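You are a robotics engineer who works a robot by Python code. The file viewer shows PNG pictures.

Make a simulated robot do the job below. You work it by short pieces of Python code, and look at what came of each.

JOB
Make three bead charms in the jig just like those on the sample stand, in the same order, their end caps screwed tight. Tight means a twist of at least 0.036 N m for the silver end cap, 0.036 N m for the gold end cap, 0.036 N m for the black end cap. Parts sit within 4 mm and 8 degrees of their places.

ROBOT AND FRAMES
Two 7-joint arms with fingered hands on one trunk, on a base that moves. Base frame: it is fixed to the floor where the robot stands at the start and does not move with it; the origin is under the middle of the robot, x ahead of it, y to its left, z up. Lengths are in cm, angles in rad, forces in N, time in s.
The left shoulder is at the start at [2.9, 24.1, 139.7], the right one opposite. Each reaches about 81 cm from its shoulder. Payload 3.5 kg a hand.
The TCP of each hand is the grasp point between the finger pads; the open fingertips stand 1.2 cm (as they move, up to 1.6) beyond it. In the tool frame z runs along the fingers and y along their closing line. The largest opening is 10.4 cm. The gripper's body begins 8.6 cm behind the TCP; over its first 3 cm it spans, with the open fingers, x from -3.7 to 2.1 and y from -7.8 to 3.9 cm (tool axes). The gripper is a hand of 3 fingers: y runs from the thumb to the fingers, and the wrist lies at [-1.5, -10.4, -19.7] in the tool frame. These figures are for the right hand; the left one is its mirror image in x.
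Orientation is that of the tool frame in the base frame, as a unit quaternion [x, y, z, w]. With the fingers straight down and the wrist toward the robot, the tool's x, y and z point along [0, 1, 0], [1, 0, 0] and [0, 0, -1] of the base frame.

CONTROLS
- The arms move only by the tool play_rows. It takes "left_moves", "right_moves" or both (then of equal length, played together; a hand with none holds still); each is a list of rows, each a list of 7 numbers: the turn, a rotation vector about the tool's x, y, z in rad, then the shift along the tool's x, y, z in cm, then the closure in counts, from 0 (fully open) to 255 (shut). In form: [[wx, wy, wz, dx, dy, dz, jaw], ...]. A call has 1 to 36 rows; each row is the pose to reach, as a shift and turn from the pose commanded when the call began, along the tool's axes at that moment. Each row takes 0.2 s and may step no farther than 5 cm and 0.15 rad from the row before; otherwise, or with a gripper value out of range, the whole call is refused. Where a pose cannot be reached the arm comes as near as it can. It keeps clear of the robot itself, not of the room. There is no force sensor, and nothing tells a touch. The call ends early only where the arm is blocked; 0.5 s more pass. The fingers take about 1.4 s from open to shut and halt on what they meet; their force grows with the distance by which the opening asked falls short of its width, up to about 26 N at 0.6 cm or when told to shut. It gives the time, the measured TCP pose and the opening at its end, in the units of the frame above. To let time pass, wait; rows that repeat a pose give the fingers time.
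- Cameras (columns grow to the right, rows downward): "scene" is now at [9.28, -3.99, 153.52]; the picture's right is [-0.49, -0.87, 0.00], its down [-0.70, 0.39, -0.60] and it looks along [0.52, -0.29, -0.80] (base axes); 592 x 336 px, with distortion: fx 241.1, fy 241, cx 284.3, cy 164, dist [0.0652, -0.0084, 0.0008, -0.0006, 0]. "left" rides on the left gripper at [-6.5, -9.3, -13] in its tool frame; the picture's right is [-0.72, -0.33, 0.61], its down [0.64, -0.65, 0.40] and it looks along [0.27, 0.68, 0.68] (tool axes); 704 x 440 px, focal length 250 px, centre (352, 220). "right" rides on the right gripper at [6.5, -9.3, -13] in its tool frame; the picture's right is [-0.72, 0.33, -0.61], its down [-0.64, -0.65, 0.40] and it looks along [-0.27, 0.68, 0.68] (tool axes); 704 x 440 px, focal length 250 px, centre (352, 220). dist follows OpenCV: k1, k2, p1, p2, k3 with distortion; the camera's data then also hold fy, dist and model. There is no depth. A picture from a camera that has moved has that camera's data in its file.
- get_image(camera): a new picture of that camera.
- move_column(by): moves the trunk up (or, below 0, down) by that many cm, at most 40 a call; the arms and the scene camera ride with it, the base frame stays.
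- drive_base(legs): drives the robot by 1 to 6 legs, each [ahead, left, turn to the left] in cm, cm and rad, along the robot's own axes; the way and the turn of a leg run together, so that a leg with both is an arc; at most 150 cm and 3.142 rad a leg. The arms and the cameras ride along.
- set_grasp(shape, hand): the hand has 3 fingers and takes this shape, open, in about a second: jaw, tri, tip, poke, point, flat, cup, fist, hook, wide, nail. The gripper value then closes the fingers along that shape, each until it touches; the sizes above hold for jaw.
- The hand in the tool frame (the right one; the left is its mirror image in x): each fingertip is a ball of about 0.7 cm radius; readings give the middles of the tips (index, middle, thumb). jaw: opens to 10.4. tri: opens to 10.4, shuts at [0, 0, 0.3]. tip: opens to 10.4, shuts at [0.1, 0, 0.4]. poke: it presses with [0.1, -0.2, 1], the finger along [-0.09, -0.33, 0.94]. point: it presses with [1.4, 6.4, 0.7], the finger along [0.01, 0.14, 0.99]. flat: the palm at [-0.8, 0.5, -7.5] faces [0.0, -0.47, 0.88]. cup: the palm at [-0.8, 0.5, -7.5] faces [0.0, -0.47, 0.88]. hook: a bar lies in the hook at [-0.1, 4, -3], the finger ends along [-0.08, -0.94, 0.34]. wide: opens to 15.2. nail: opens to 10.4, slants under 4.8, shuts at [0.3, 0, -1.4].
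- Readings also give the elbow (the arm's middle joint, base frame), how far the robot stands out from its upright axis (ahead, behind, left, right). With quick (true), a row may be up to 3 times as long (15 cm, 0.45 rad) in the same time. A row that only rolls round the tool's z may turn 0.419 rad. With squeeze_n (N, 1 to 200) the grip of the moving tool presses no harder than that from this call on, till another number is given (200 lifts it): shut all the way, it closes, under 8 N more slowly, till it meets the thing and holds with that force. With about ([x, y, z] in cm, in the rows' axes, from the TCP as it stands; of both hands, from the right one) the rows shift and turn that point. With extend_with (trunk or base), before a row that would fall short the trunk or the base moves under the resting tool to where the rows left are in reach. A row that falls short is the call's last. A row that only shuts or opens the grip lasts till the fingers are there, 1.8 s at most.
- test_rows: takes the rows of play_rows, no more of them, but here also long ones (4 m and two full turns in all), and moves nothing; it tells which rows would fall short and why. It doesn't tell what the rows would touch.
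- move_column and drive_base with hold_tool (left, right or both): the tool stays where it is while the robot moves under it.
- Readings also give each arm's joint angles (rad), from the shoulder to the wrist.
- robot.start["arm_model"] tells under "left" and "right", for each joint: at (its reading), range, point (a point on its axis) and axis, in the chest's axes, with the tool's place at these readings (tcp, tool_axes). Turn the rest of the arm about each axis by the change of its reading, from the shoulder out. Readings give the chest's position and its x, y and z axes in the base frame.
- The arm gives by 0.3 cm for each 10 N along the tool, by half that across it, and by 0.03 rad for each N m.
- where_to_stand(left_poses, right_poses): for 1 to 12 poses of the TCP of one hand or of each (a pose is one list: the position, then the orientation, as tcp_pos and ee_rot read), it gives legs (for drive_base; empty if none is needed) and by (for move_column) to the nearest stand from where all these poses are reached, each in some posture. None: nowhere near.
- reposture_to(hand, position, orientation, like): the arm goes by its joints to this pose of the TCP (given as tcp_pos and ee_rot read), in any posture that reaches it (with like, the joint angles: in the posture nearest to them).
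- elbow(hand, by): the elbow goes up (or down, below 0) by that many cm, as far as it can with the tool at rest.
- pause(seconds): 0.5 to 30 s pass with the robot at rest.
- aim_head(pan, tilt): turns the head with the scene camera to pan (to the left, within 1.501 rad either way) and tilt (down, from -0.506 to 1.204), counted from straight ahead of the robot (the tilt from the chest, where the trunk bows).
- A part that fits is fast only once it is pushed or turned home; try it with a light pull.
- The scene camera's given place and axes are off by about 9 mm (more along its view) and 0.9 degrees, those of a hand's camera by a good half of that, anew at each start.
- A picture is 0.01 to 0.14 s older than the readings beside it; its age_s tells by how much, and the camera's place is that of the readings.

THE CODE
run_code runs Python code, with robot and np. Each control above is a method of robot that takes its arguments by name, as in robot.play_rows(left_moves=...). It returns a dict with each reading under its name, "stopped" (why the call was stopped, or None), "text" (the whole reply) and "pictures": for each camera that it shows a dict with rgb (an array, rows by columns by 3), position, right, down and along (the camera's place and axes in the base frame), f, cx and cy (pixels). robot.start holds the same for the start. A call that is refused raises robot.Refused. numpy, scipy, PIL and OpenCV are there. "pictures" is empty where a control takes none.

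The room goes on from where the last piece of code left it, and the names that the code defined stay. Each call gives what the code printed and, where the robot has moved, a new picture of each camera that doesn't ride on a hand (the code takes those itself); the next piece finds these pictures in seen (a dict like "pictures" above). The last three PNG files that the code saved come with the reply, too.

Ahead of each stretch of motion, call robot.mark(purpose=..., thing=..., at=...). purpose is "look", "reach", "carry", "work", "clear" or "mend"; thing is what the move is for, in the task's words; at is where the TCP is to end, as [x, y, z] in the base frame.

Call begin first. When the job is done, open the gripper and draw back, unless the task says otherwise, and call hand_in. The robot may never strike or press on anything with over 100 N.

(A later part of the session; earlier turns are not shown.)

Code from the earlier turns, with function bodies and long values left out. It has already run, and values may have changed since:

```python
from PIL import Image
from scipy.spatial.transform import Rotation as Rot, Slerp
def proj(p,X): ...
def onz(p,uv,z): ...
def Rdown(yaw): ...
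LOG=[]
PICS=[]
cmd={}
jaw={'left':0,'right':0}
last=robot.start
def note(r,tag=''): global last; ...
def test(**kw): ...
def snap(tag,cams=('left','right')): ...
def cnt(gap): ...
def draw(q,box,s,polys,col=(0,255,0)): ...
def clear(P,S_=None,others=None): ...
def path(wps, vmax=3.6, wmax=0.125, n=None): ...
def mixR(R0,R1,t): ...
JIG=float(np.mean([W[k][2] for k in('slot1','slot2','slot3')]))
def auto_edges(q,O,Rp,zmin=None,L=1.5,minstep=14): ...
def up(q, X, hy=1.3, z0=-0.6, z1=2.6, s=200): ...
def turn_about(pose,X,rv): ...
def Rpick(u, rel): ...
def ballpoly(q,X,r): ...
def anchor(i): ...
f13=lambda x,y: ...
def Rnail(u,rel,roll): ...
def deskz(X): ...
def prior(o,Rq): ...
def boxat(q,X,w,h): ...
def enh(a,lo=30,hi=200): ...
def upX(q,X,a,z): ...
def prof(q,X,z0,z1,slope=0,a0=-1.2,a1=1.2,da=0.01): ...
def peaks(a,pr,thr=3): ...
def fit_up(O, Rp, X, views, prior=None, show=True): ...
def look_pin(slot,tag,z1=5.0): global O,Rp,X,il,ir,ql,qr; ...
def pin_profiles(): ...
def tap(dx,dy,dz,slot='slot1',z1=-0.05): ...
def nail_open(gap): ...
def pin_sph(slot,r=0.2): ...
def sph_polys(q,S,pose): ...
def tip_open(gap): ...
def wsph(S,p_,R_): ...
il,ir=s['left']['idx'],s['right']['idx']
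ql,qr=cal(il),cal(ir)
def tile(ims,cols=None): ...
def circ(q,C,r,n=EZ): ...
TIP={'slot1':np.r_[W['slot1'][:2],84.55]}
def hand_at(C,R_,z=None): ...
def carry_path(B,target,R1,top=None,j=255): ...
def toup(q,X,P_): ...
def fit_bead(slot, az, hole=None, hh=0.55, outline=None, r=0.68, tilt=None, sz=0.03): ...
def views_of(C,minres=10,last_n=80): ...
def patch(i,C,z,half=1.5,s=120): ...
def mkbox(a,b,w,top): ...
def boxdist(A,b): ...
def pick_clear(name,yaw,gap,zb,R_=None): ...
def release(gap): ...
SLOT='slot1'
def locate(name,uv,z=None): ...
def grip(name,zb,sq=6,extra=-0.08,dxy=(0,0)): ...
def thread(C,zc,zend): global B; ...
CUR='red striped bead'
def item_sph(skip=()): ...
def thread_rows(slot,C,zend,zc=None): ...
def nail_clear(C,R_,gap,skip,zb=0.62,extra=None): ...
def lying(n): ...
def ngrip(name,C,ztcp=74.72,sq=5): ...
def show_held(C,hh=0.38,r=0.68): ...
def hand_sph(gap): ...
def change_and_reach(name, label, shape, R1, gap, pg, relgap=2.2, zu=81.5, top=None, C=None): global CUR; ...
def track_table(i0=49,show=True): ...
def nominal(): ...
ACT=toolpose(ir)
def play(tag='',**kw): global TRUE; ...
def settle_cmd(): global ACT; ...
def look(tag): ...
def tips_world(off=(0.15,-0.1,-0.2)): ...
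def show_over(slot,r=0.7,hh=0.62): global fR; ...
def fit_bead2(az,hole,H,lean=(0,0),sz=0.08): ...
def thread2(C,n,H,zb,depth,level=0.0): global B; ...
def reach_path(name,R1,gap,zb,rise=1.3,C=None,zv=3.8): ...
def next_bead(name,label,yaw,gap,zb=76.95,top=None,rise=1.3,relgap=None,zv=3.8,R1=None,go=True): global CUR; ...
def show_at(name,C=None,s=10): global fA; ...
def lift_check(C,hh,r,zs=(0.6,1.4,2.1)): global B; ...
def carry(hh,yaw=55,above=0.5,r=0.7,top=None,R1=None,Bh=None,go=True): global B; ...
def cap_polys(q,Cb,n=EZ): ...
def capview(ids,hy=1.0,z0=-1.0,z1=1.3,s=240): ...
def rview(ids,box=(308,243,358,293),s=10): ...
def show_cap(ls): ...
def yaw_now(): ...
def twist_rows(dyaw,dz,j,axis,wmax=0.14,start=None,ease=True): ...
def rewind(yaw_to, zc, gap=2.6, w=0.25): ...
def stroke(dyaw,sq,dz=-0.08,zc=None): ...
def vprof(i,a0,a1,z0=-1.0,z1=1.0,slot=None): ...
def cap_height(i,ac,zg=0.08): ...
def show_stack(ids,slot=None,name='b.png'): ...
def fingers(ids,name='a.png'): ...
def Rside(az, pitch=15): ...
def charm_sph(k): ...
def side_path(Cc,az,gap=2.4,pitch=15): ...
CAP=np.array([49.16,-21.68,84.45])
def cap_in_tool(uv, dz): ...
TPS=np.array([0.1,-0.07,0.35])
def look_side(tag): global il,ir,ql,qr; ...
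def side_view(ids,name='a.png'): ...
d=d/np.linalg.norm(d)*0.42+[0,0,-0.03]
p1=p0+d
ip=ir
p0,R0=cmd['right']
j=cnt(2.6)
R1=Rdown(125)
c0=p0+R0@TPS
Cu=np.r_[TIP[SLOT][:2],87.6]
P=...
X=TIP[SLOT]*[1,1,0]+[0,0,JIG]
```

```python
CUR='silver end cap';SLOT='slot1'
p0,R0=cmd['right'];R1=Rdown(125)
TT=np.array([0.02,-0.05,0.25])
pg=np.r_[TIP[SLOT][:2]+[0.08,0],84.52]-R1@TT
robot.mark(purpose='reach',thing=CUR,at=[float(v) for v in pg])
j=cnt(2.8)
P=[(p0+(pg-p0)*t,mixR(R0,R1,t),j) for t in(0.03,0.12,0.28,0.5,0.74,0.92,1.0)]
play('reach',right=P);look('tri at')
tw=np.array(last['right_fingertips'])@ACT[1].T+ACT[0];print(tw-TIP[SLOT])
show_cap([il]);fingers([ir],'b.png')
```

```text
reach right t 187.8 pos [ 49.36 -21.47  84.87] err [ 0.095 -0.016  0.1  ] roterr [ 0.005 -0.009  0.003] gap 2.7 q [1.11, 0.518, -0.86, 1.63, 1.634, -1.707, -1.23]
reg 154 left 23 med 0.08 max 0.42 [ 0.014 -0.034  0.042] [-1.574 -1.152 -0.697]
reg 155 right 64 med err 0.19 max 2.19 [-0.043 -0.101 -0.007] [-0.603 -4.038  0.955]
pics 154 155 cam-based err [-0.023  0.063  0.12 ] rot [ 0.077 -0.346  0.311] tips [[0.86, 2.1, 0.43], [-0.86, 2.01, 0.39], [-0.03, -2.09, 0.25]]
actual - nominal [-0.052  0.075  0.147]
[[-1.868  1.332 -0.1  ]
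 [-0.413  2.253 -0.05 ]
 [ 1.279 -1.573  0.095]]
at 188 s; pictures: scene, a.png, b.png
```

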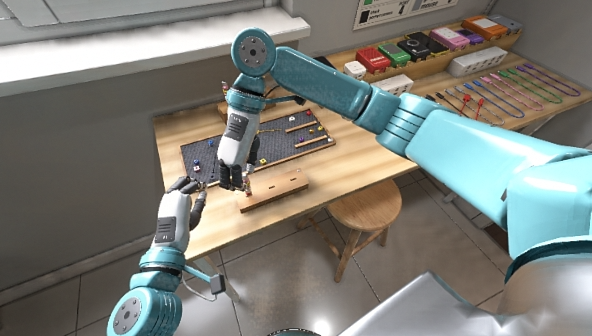

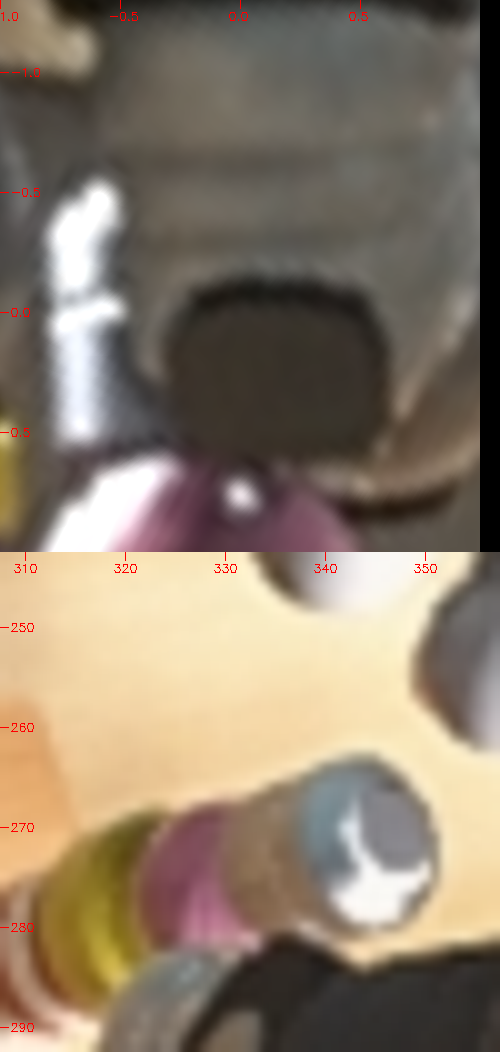

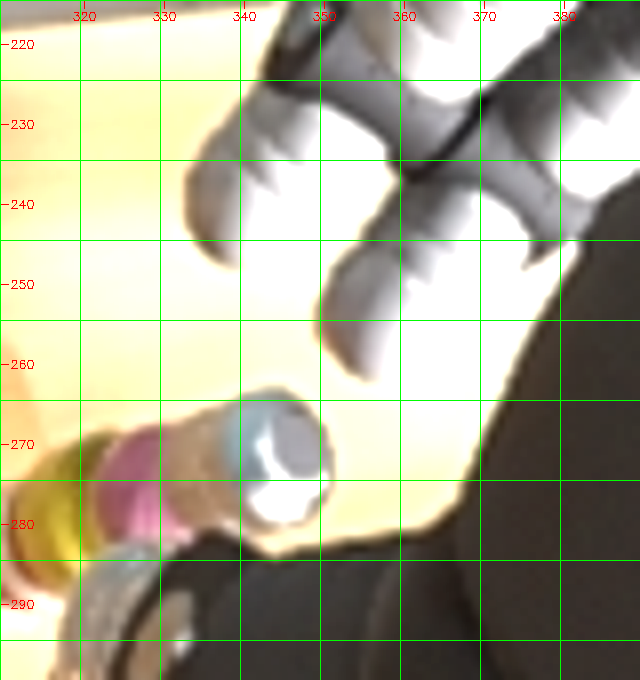

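```python
print('cap top on z85.2',onz(qr,(347,269),85.2)-TIP[SLOT])
p0,R0=cmd['right'];pg=p0+[0.05,-0.03,-0.2]
robot.mark(purpose='reach',thing=CUR,at=[float(v) for v in pg])
play('grip',right=[(pg,R0,jaw['right']),(pg,R0,255)],squeeze_n=12);look('tri grip')
tw=np.array(last['right_fingertips'])@ACT[1].T+ACT[0];print(tw-TIP[SLOT])
show_cap([il]);fingers([ir],'b.png')
```

```text
cap top on z85.2 [0.317 0.114 0.65 ]
grip right t 189.3 pos [ 49.42 -21.43  84.66] err [0.086 0.051 0.087] roterr [ 0.003 -0.001 -0.003] gap 0.31 q [1.107, 0.518, -0.862, 1.628, 1.632, -1.705, -1.234]
reg 156 left 24 med 0.11 max 0.44 [ 0.002 -0.034  0.034] [-1.828 -1.18  -0.696]
reg 157 right 63 med err 0.2 max 2.17 [-0.002 -0.164 -0.036] [-0.1   -2.472  1.627]
pics 156 157 cam-based err [-0.099  0.083  0.101] rot [ 0.068  0.011 -0.009] tips [[0.97, 0.73, 0.44], [-0.91, 0.99, 0.35], [0.14, -0.96, 0.36]]
actual - nominal [-0.109  0.098  0.13 ]
[[-1.173  0.144 -0.324]
 [ 0.211  1.442 -0.222]
 [ 0.481 -0.756 -0.236]]
at 190 s; pictures: scene, a.png, b.png
```

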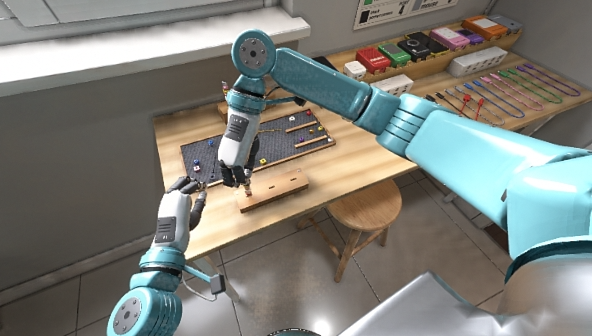

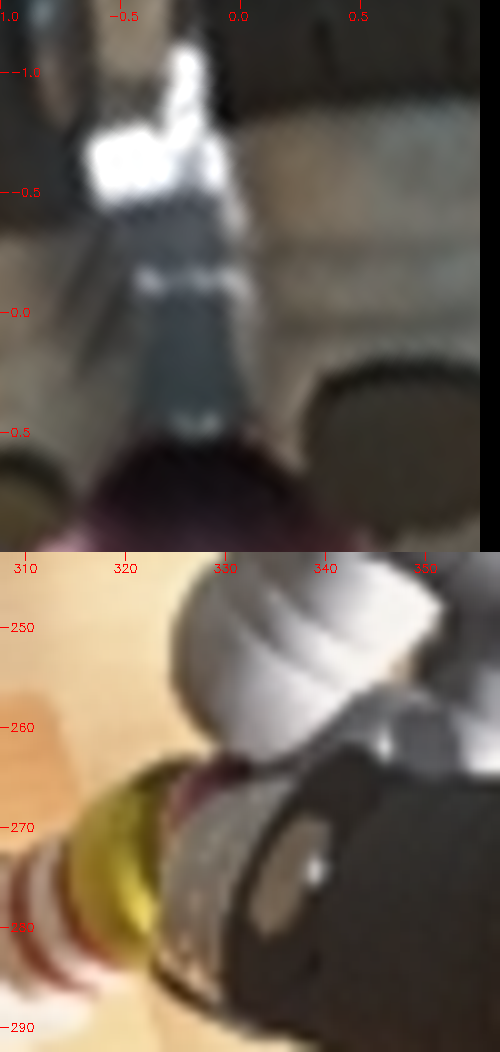

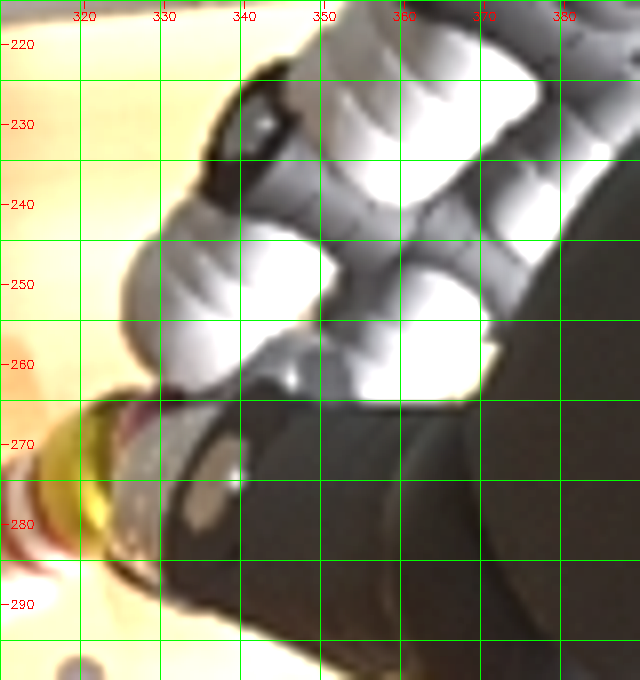

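```python
def circum(t):
    t=np.array(t)[:,:2];A=2*(t[1:]-t[0]);b=(t[1:]**2).sum(1)-(t[0]**2).sum();c=np.linalg.solve(A,b);return c,np.linalg.norm(t[0]-c),np.degrees(np.arctan2(*(t-c).T[::-1]))
print(circum(last['right_fingertips']))
Ct=onz(qr,(350,261),85.2);print('cap',Ct-TIP[SLOT],'left a',toup(ql,TIP[SLOT],Ct),'in hand',ACT[1].T@(Ct-ACT[0]))
def tw_rows(dyaw,Ch,axis,dz=0,wmax=0.14,j=255,start=None):
    # turn about the vertical, keeping the in-hand point Ch on the axis
    p0,R0=cmd['right'] if start is None else start;n=int(np.ceil(abs(np.radians(dyaw))/wmax+1.0));w=np.ones(n);w[0]=0.45;w[-1]=0.55;t=np.cumsum(w)/w.sum();c0=p0+R0@Ch;out=[]
    for k,t_ in enumerate(t):
        R_=Rot.from_euler('z',dyaw*t_,degrees=True).as_matrix()@R0;f=min(1,(k+1)/2);c=np.r_[c0[:2]*(1-f)+np.array(axis[:2])*f,c0[2]+dz*t_];out.append((c-R_@Ch,R_,j))
    return out
```

```text
(array([-0.063,  0.188]), np.float64(1.166233801292016), array([ 27.669, 136.584, -79.982]))
cap [-0.095  0.444  0.65 ] left a [[-0.298  0.697]] in hand [-0.09   0.351 -0.526]
at 190 s; pictures: none, as the robot has not moved
```

```python
Ch=np.array([-0.04,0.2,0.3]);i0=ir
P=tw_rows(-45,Ch,TIP[SLOT])
robot.mark(purpose='work',thing=CUR,at=[float(v) for v in P[-1][0]]);play('twist',right=P,squeeze_n=12);look('twist')
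print(circum(last['right_fingertips']))
show_stack([il-2,il],name='a.png');fingers([i0,ir],'b.png')
```

```text
twist right t 191.6 pos [ 49.17 -21.85  84.52] err [ 0.047 -0.154 -0.049] roterr [-0.004  0.002 -0.007] gap 0.0 q [0.909, 0.696, -0.754, 1.997, 1.316, -1.368, -0.445]
reg 158 left 23 med 0.08 max 0.54 [ 0.014 -0.038  0.03 ] [-1.897 -1.071 -0.524]
reg 159 right 66 med err 0.15 max 3.18 [-0.088  0.071  0.024] [ 2.022 -0.608 -0.532]
pics 158 159 cam-based err [ 0.086 -0.029 -0.033] rot [-0.129  0.086 -0.333] tips [[0.79, 0.29, 0.33], [-0.88, 0.11, 0.11], [0.13, 0.12, 0.08]]
actual - nominal [ 0.064 -0.01  -0.007]
(array([-0.409,  3.58 ]), np.float64(3.5017334460935547), array([-69.971, -97.725, -81.141]))
at 192 s; pictures: scene, a.png, b.png
```

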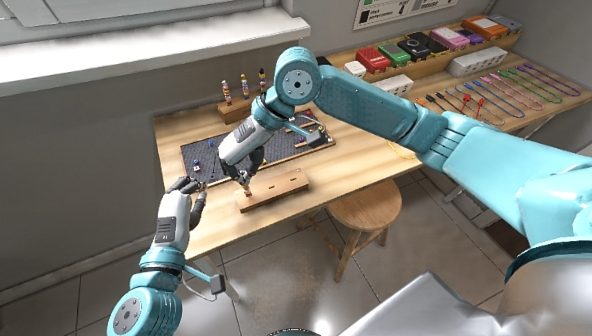

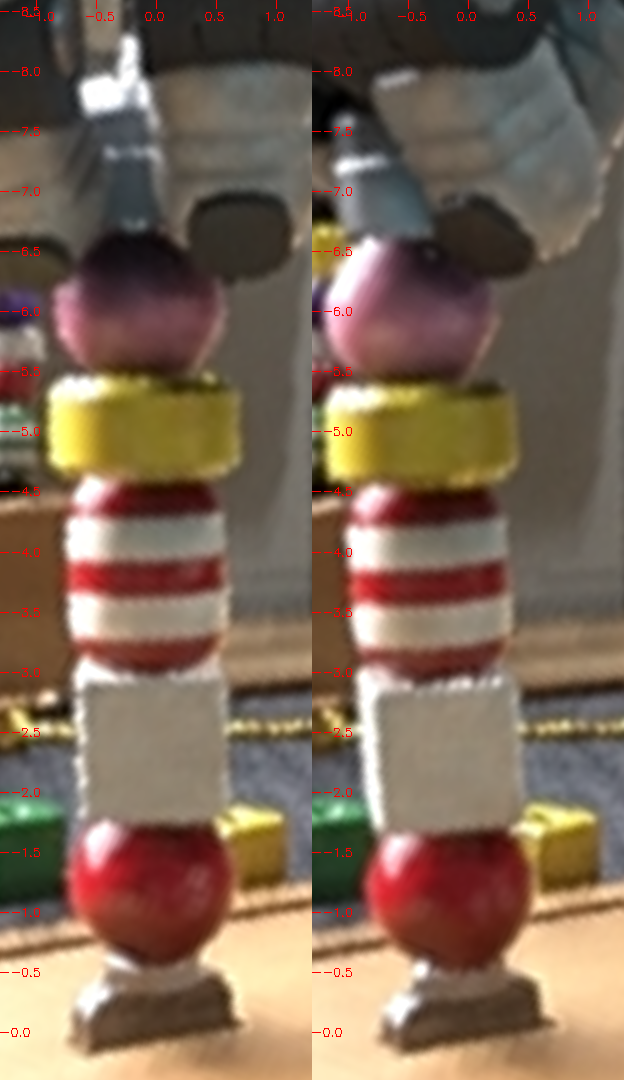

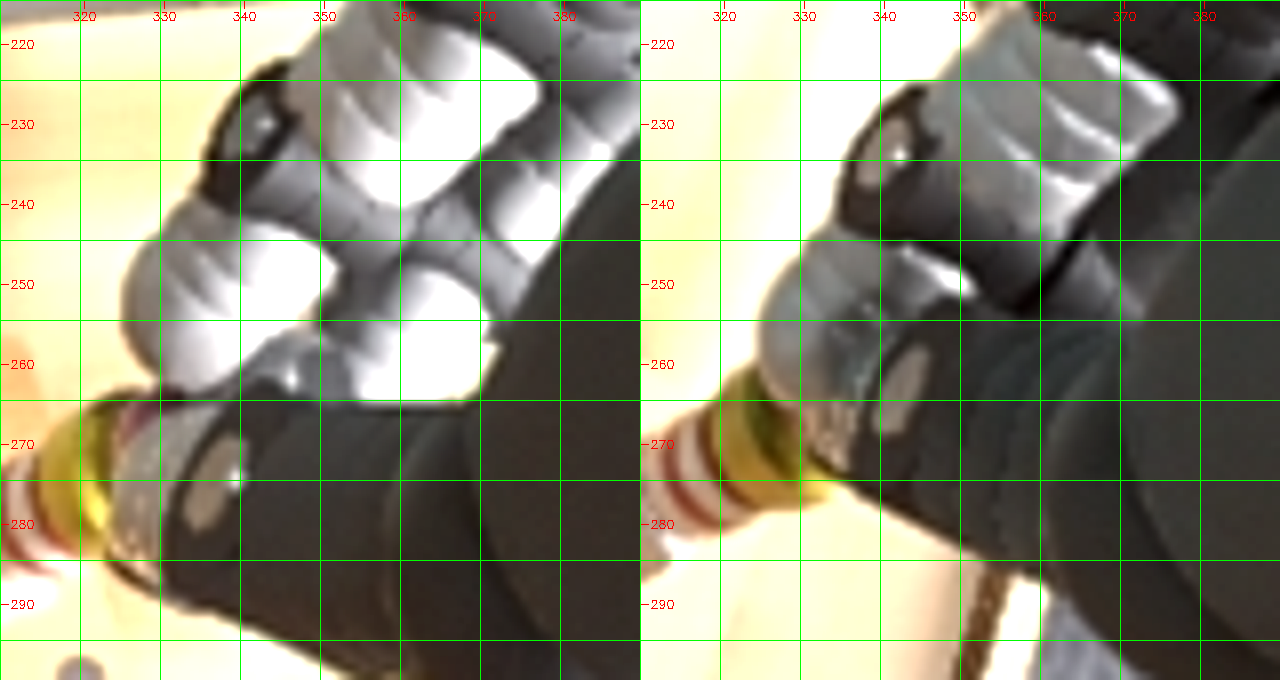

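```python
tw=np.array(last['right_fingertips'])@ACT[1].T+ACT[0];print(tw-TIP[SLOT])
A=up(ql,TIP[SLOT],hy=3,z0=-3,z1=3,s=130);B_=draw(qr,(290,215,390,305),9,[ballpoly(qr,t,0.7) for t in tw]+[circ(qr,TIP[SLOT]+[0,0,z],0.7) for z in(-1.2,-2.2)])
Image.fromarray(tile([enh(A,0,200),B_])).save('a.png')
q=seen['scene'];Image.fromarray(q['rgb'][150:215,215:280]).resize((780,780),Image.BICUBIC).save('b.png')
for t,rd,c in LOG[-30:]: print(t,rd['t'],rd['right_shape'],rd['right_finger_gap'],rd['right_fingertips'])
```

```text
[[-0.715  0.203 -0.349]
 [ 0.897 -0.264 -0.12 ]
 [-0.096 -0.079 -0.095]]
tip 118.3 tip 9.71 [[0.05, 5.6, 0.29], [-0.89, -0.41, -4.69], [0.03, -5.82, 0.22]]
reach 121.7 tip 2.0 [[0.01, 1.68, 0.38], [-0.89, -0.41, -4.69], [0.01, -1.81, 0.3]]
grip 123.3 tip 0.88 [[0.13, 1.22, 0.38], [-0.89, -0.36, -4.91], [0.05, -1.18, 0.34]]
carry 125.8 tip 0.68 [[-0.03, 1.16, 0.41], [-0.78, -0.26, -5.84], [-0.04, -1.02, 0.35]]
thread 127.1 tip 0.68 [[-0.03, 1.16, 0.41], [-0.78, -0.26, -5.84], [-0.04, -1.02, 0.35]]
release 128.7 tip 1.49 [[0.06, 1.61, 0.36], [-0.9, -0.41, -4.77], [0.04, -1.73, 0.37]]
reach 130.7 tip 1.47 [[0.06, 1.61, 0.36], [-0.93, -0.4, -4.69], [0.03, -1.63, 0.31]]
grip 132.2 tip 0.38 [[0.09, 1.09, 0.53], [-0.89, -0.47, -4.85], [-0.06, -1.13, 0.21]]
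lift 133.2 tip 0.37 [[0.13, 0.97, 0.34], [-0.9, -0.3, -5.48], [0.05, -1.14, 0.38]]
carry 135.5 tip 0.46 [[0.11, 1.07, 0.6], [-0.9, -0.3, -5.48], [0.15, -1.16, 0.3]]
thread 136.7 tip 0.46 [[0.11, 1.07, 0.6], [-0.91, -0.31, -5.32], [0.15, -1.16, 0.3]]
seatcap 137.5 tip 0.39 [[0.11, 1.07, 0.6], [-0.91, -0.39, -5.28], [0.02, -1.14, 0.34]]
twist 140.1 tip 0.41 [[0.11, 1.07, 0.6], [-0.91, -0.39, -5.28], [0.03, -1.17, 0.4]]
rewind 144.3 tip 2.09 [[0.13, 1.46, 0.3], [-0.91, -0.36, -4.86], [-0.06, -1.49, 0.14]]
twist 149.7 tip 0.66 [[0.23, 1.05, 0.39], [-0.89, -0.13, -5.91], [0.07, -1.03, 0.27]]
rewind 153.7 tip 1.9 [[-0.02, 1.72, 0.33], [-0.79, -0.38, -4.68], [0.0, -1.81, 0.28]]
twist 158.9 tip 0.77 [[0.06, 0.97, 0.36], [-0.84, -0.24, -5.82], [0.13, -1.17, 0.2]]
pull 159.7 tip 0.76 [[0.06, 0.97, 0.36], [-0.84, -0.24, -5.82], [-0.02, -1.17, 0.25]]
setdown 160.3 tip 0.76 [[0.06, 0.97, 0.36], [-0.84, -0.24, -5.82], [-0.02, -1.17, 0.25]]
rewind 164.4 tip 1.8 [[0.1, 1.79, 0.45], [-0.98, -0.39, -4.71], [-0.03, -1.87, 0.31]]
twist 169.9 tip 0.0 [[0.27, -0.38, 0.15], [-0.83, -0.21, -5.88], [-0.66, 0.47, -0.2]]
backoff 171.9 tip 2.3 [[-0.01, 1.98, 0.43], [-0.89, -0.35, -4.7], [0.01, -2.0, 0.3]]
side 174.9 tip 2.3 [[-0.01, 1.98, 0.43], [-0.89, -0.35, -4.7], [0.01, -2.0, 0.3]]
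sidegrip 176.6 tip 0.62 [[0.07, 0.69, 0.46], [-0.85, -0.31, -5.21], [-0.01, -1.08, 0.18]]
sidegrip 179.6 tip 0.78 [[0.18, 0.47, 0.34], [-0.96, -0.33, -5.06], [0.02, -0.82, 0.21]]
up 184.9 tip 2.37 [[-0.02, 2.08, 0.42], [-0.91, -0.3, -4.63], [0.05, -2.08, 0.32]]
tri 185.8 tri 9.36 [[0.82, 5.72, 0.25], [-1.06, 5.49, 0.41], [0.02, -5.83, 0.14]]
reach 187.8 tri 2.7 [[0.86, 2.1, 0.43], [-0.86, 2.01, 0.39], [-0.03, -2.09, 0.25]]
grip 189.3 tri 0.31 [[0.97, 0.73, 0.44], [-0.91, 0.99, 0.35], [0.14, -0.96, 0.36]]
twist 191.6 tri 0.0 [[0.79, 0.29, 0.33], [-0.88, 0.11, 0.11], [0.13, 0.12, 0.08]]
at 192 s; pictures: a.png, b.png
```

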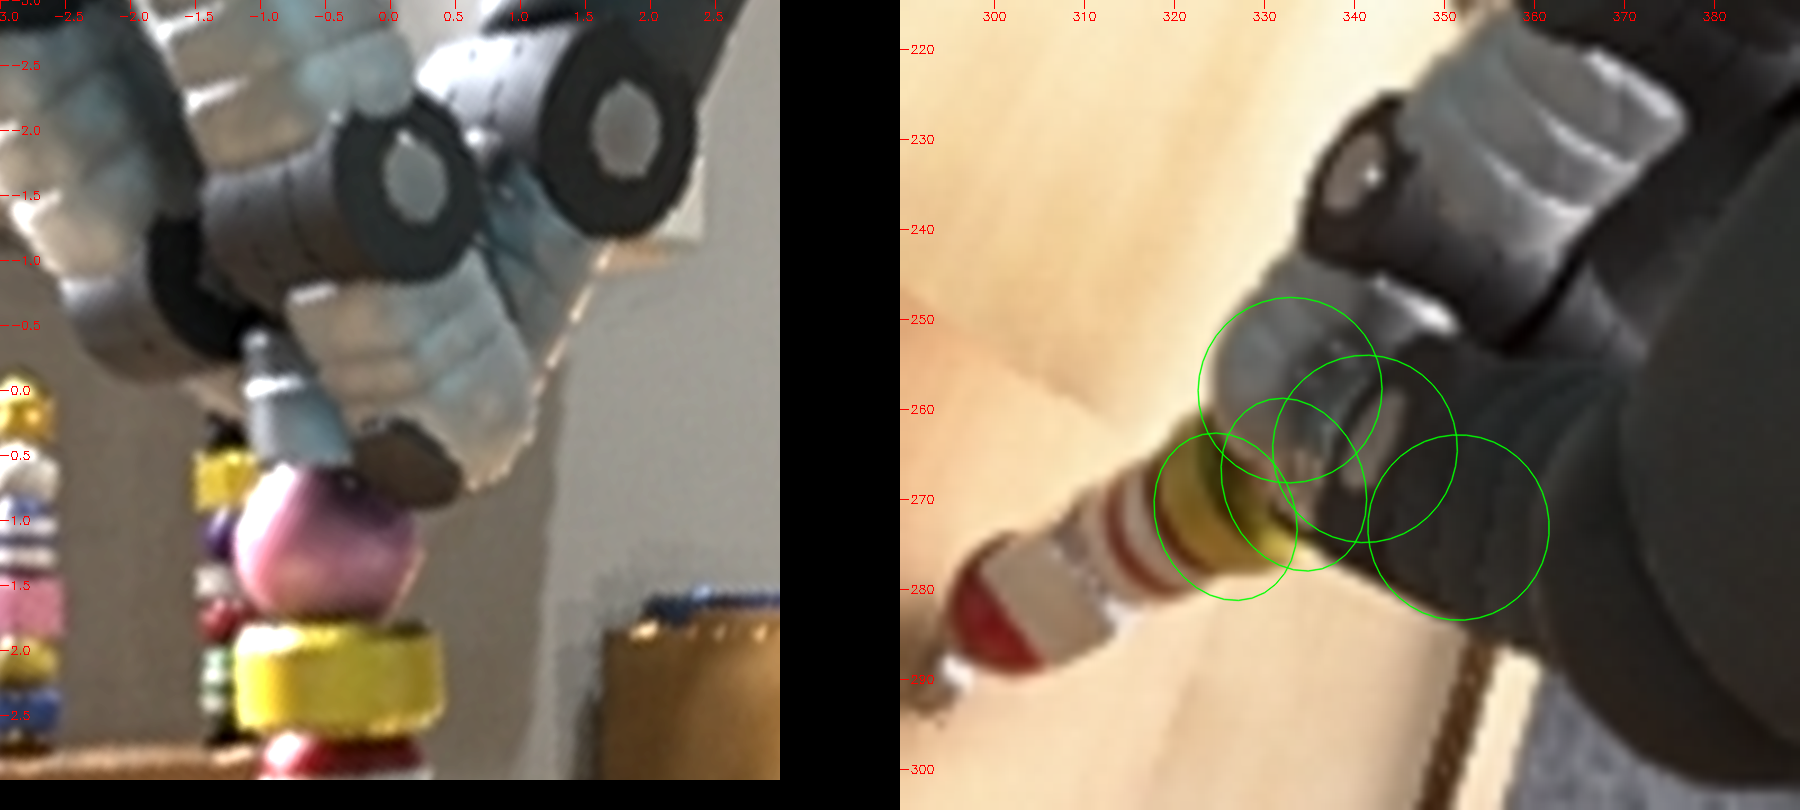

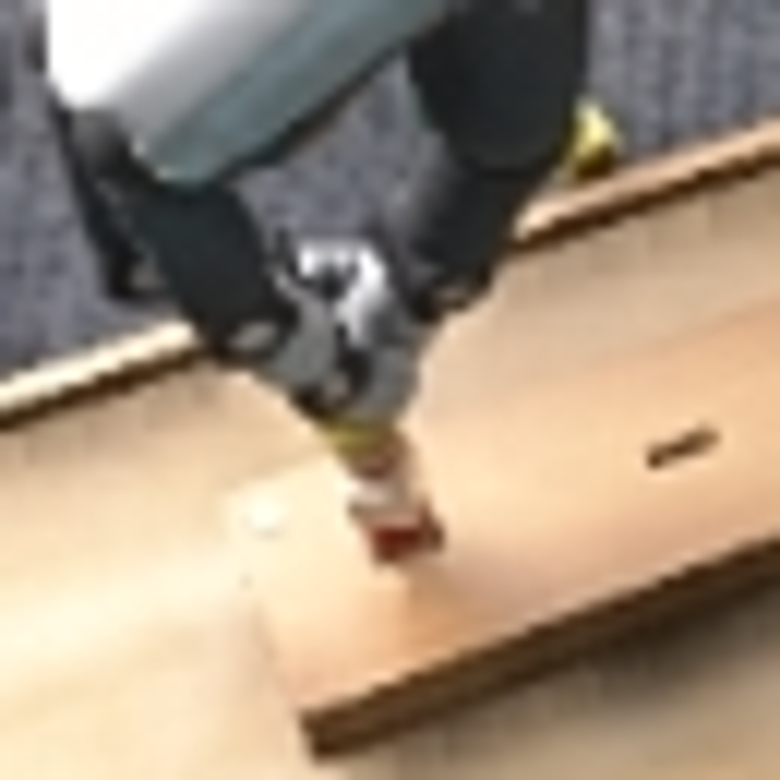

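```python
T=TIP[SLOT]
for d in([0,0,0],[0.3,0,0],[0,0.3,0],[0.15,0.4,0]):
    X_=T+[0,0,-2.2]+np.array(d);print(d,proj(qr,X_),toup(ql,T,X_))
ims=[]
for d in([0.15,0.4],[0.3,0.27],[0,0.5]):
    pol=[circ(qr,T+np.r_[np.array(d)*(z+8.6)/6.4,z],r) for z,r in((-1.85,0.75),(-2.55,0.75),(0.3,0.6))]
    ims.append(draw(qr,(300,235,365,300),9,pol))
Image.fromarray(tile(ims)).save('a.png')
```

```text
[0, 0, 0] [325.846 271.782] [[ 0.  -2.2]]
[0.3, 0, 0] [329.073 273.501] [[-0.182 -2.193]]
[0, 0.3, 0] [326.867 268.228] [[-0.239 -2.206]]
[0.15, 0.4, 0] [328.796 267.924] [[-0.411 -2.204]]
at 192 s; pictures: a.png
```

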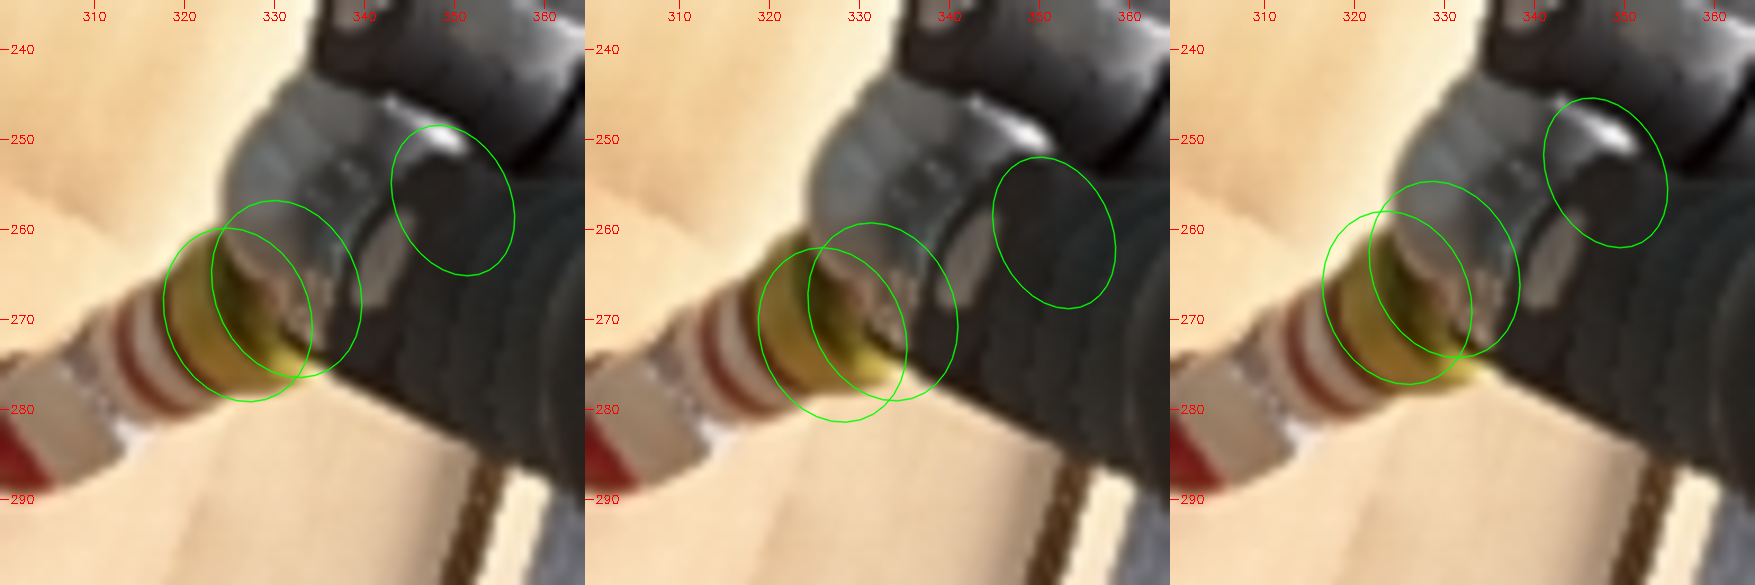

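```python
p0,R0=cmd['right'];i0=ir;p1=p0+R0@np.array([0,-0.35,0])
robot.mark(purpose='mend',thing=CUR,at=[float(v) for v in p1])
play('ease',right=[(p0+(p1-p0)*0.4,R0,252),(p1,R0,245),(p1,R0,245)],squeeze_n=12);look('ease')
tw=np.array(last['right_fingertips'])@ACT[1].T+ACT[0];print(tw-TIP[SLOT])
show_stack([il-2,il],name='a.png');fingers([i0,ir],'b.png')
```

```text
ease right t 192.7 pos [ 49.06 -22.16  84.58] err [-0.036 -0.098  0.037] roterr [-0.002  0.001  0.001] gap 0.47 q [0.906, 0.709, -0.749, 2.004, 1.323, -1.368, -0.45]
reg 160 left 23 med 0.09 max 0.44 [ 0.033 -0.048  0.032] [-1.534 -1.084 -0.373]
reg 161 right 61 med err 0.18 max 3.28 [-0.046  0.115 -0.002] [ 1.985 -0.311 -1.245]
pics 160 161 cam-based err [-0.048  0.002  0.002] rot [-0.004 -0.097  0.123] tips [[0.8, 0.88, 0.39], [-0.85, 0.86, 0.3], [0.04, -1.07, 0.26]]
actual - nominal [-0.036  0.     0.001]
[[-0.784  0.449 -0.403]
 [ 0.837  0.146 -0.302]
 [-0.372 -1.602 -0.261]]
at 193 s; pictures: scene, a.png, b.png
```

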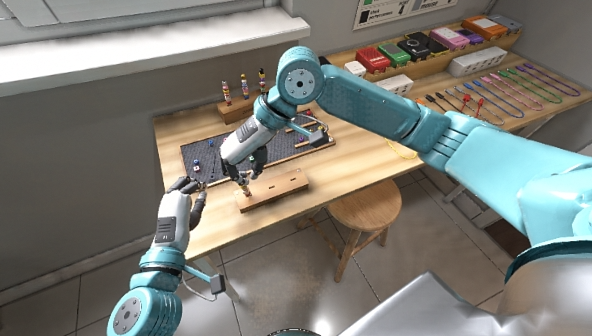

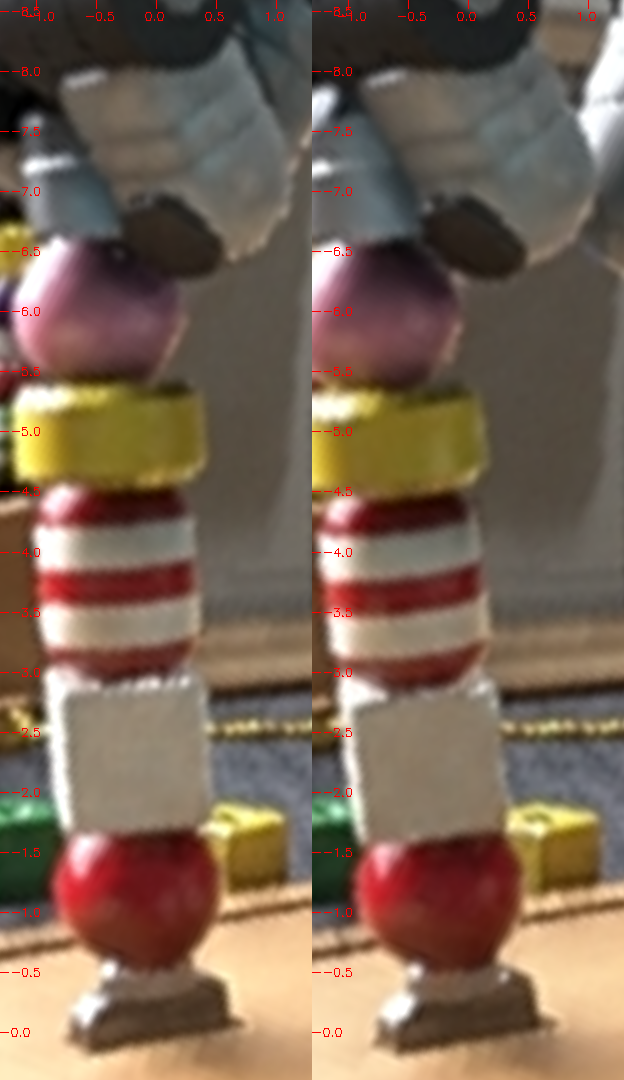

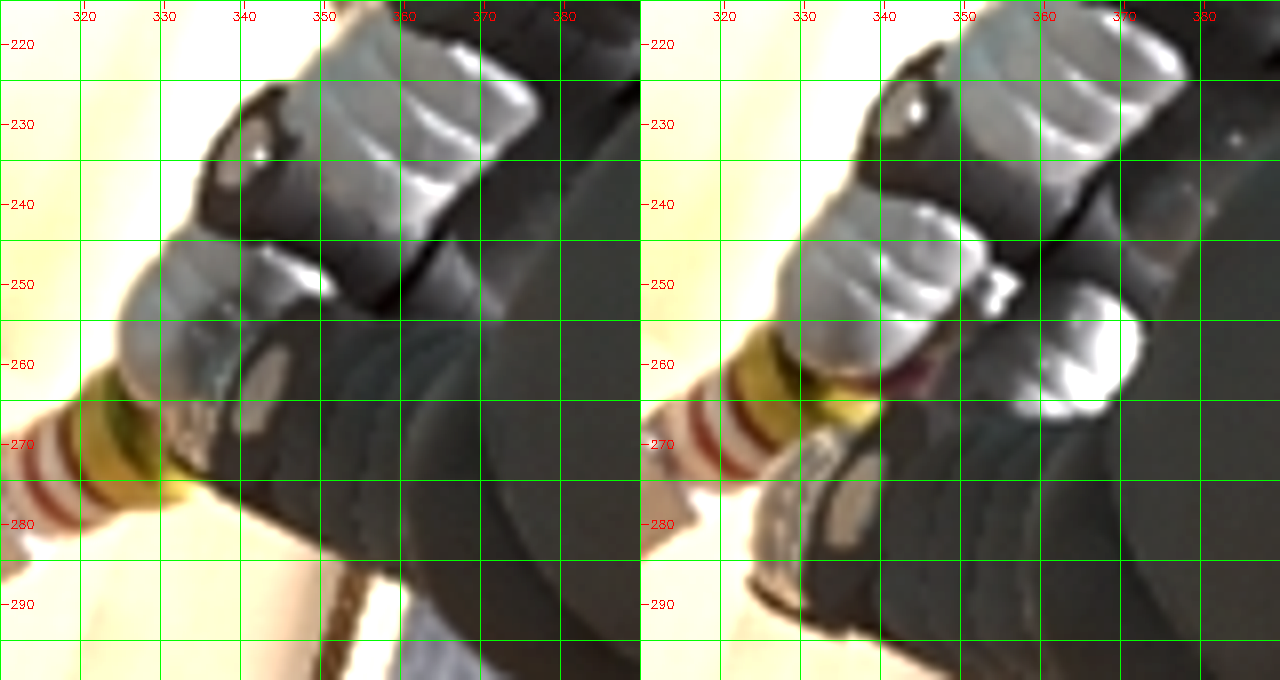

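```python
p0,R0=cmd['right'];Ch=np.array([-0.02,0.05,0.3]);pg=np.r_[TIP[SLOT][:2],84.4]-R0@Ch
a=p0+R0@np.array([0,-0.5,0])+[0,0,0.15];b=p0+R0@np.array([0,-0.9,0])+[0,0,0.8];c=p0+R0@np.array([0,-0.8,0])+[0,0,1.8];d=p0+R0@np.array([0,-0.3,0])+[0,0,2.2];e=pg+[0,0,2.1]
robot.mark(purpose='mend',thing=CUR,at=[float(v) for v in e])
j=cnt(2.8)
play('free',right=[(a,R0,245),(b,R0,245),(c,R0,245),(d,R0,245),(e,R0,j),(e,R0,j)]);look('free')
show_stack([il-2,il],name='a.png');fingers([ir],'b.png')
```

```text
free right t 194.3 pos [ 49.22 -21.45  86.85] err [0.052 0.1   0.05 ] roterr [-0.002  0.003 -0.001] gap 2.79 q [0.958, 0.688, -0.744, 2.014, 1.344, -1.41, -0.403]
reg 162 left 18 med 0.05 max 1.73 [-0.003 -0.036  0.037] [-1.626 -0.967 -0.729]
reg 163 right 80 med err 0.17 max 2.69 [-0.065  0.081  0.022] [ 2.094 -0.606 -1.784]
pics 162 163 cam-based err [ 0.019  0.098 -0.033] rot [-0.009  0.159  0.015] tips [[0.89, 2.11, 0.39], [-0.87, 2.12, 0.36], [0.03, -2.24, 0.24]]
actual - nominal [ 0.012  0.098 -0.033]
at 194 s; pictures: scene, a.png, b.png
```

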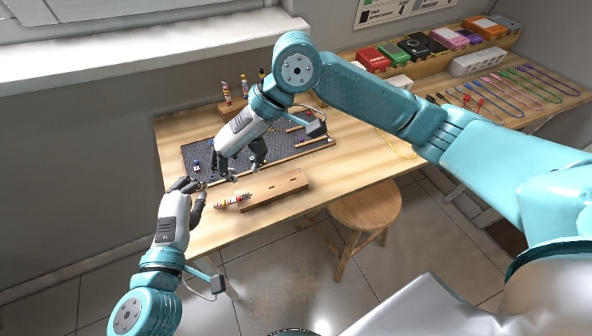

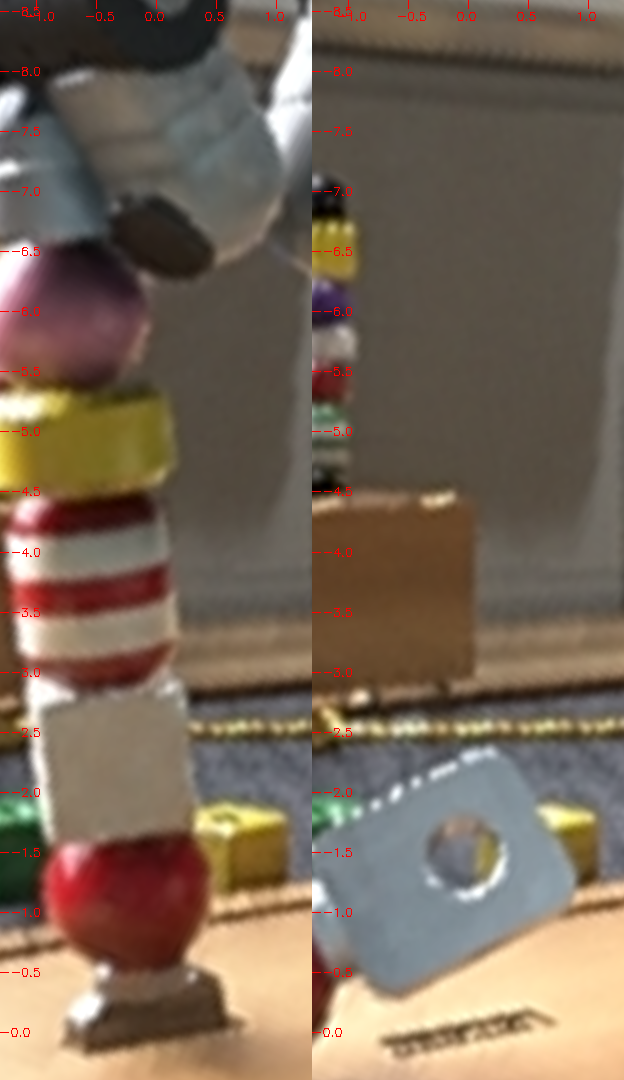

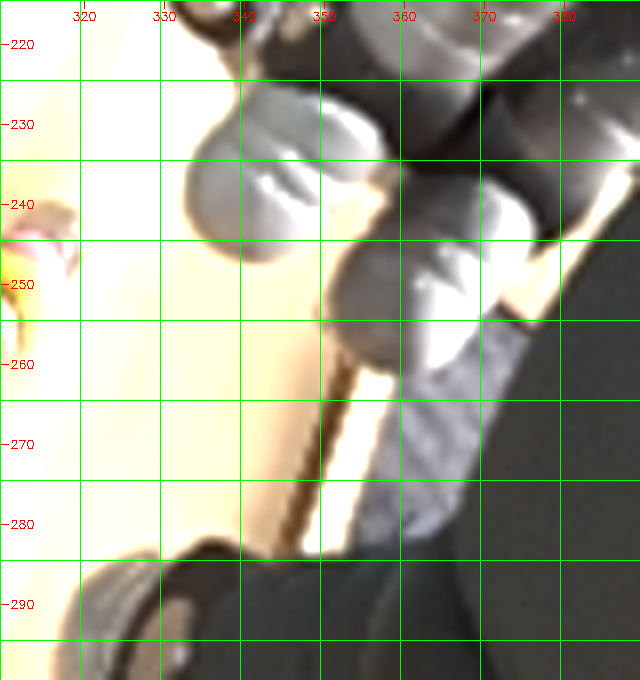

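```python
s=snap('fallen',cams=('left','right'));print(s['left']['idx'],s['right']['idx'])
Image.fromarray(s['left']['rgb']).resize((1408,880),Image.BICUBIC).save('a.png')
Image.fromarray(s['right']['rgb']).resize((1408,880),Image.BICUBIC).save('b.png')
q=seen['scene'];Image.fromarray(q['rgb'][160:230,190:290]).resize((1200,840),Image.BICUBIC).save('c.png')
```

```text
164 165
at 194 s; pictures: a.png, b.png, c.png
```

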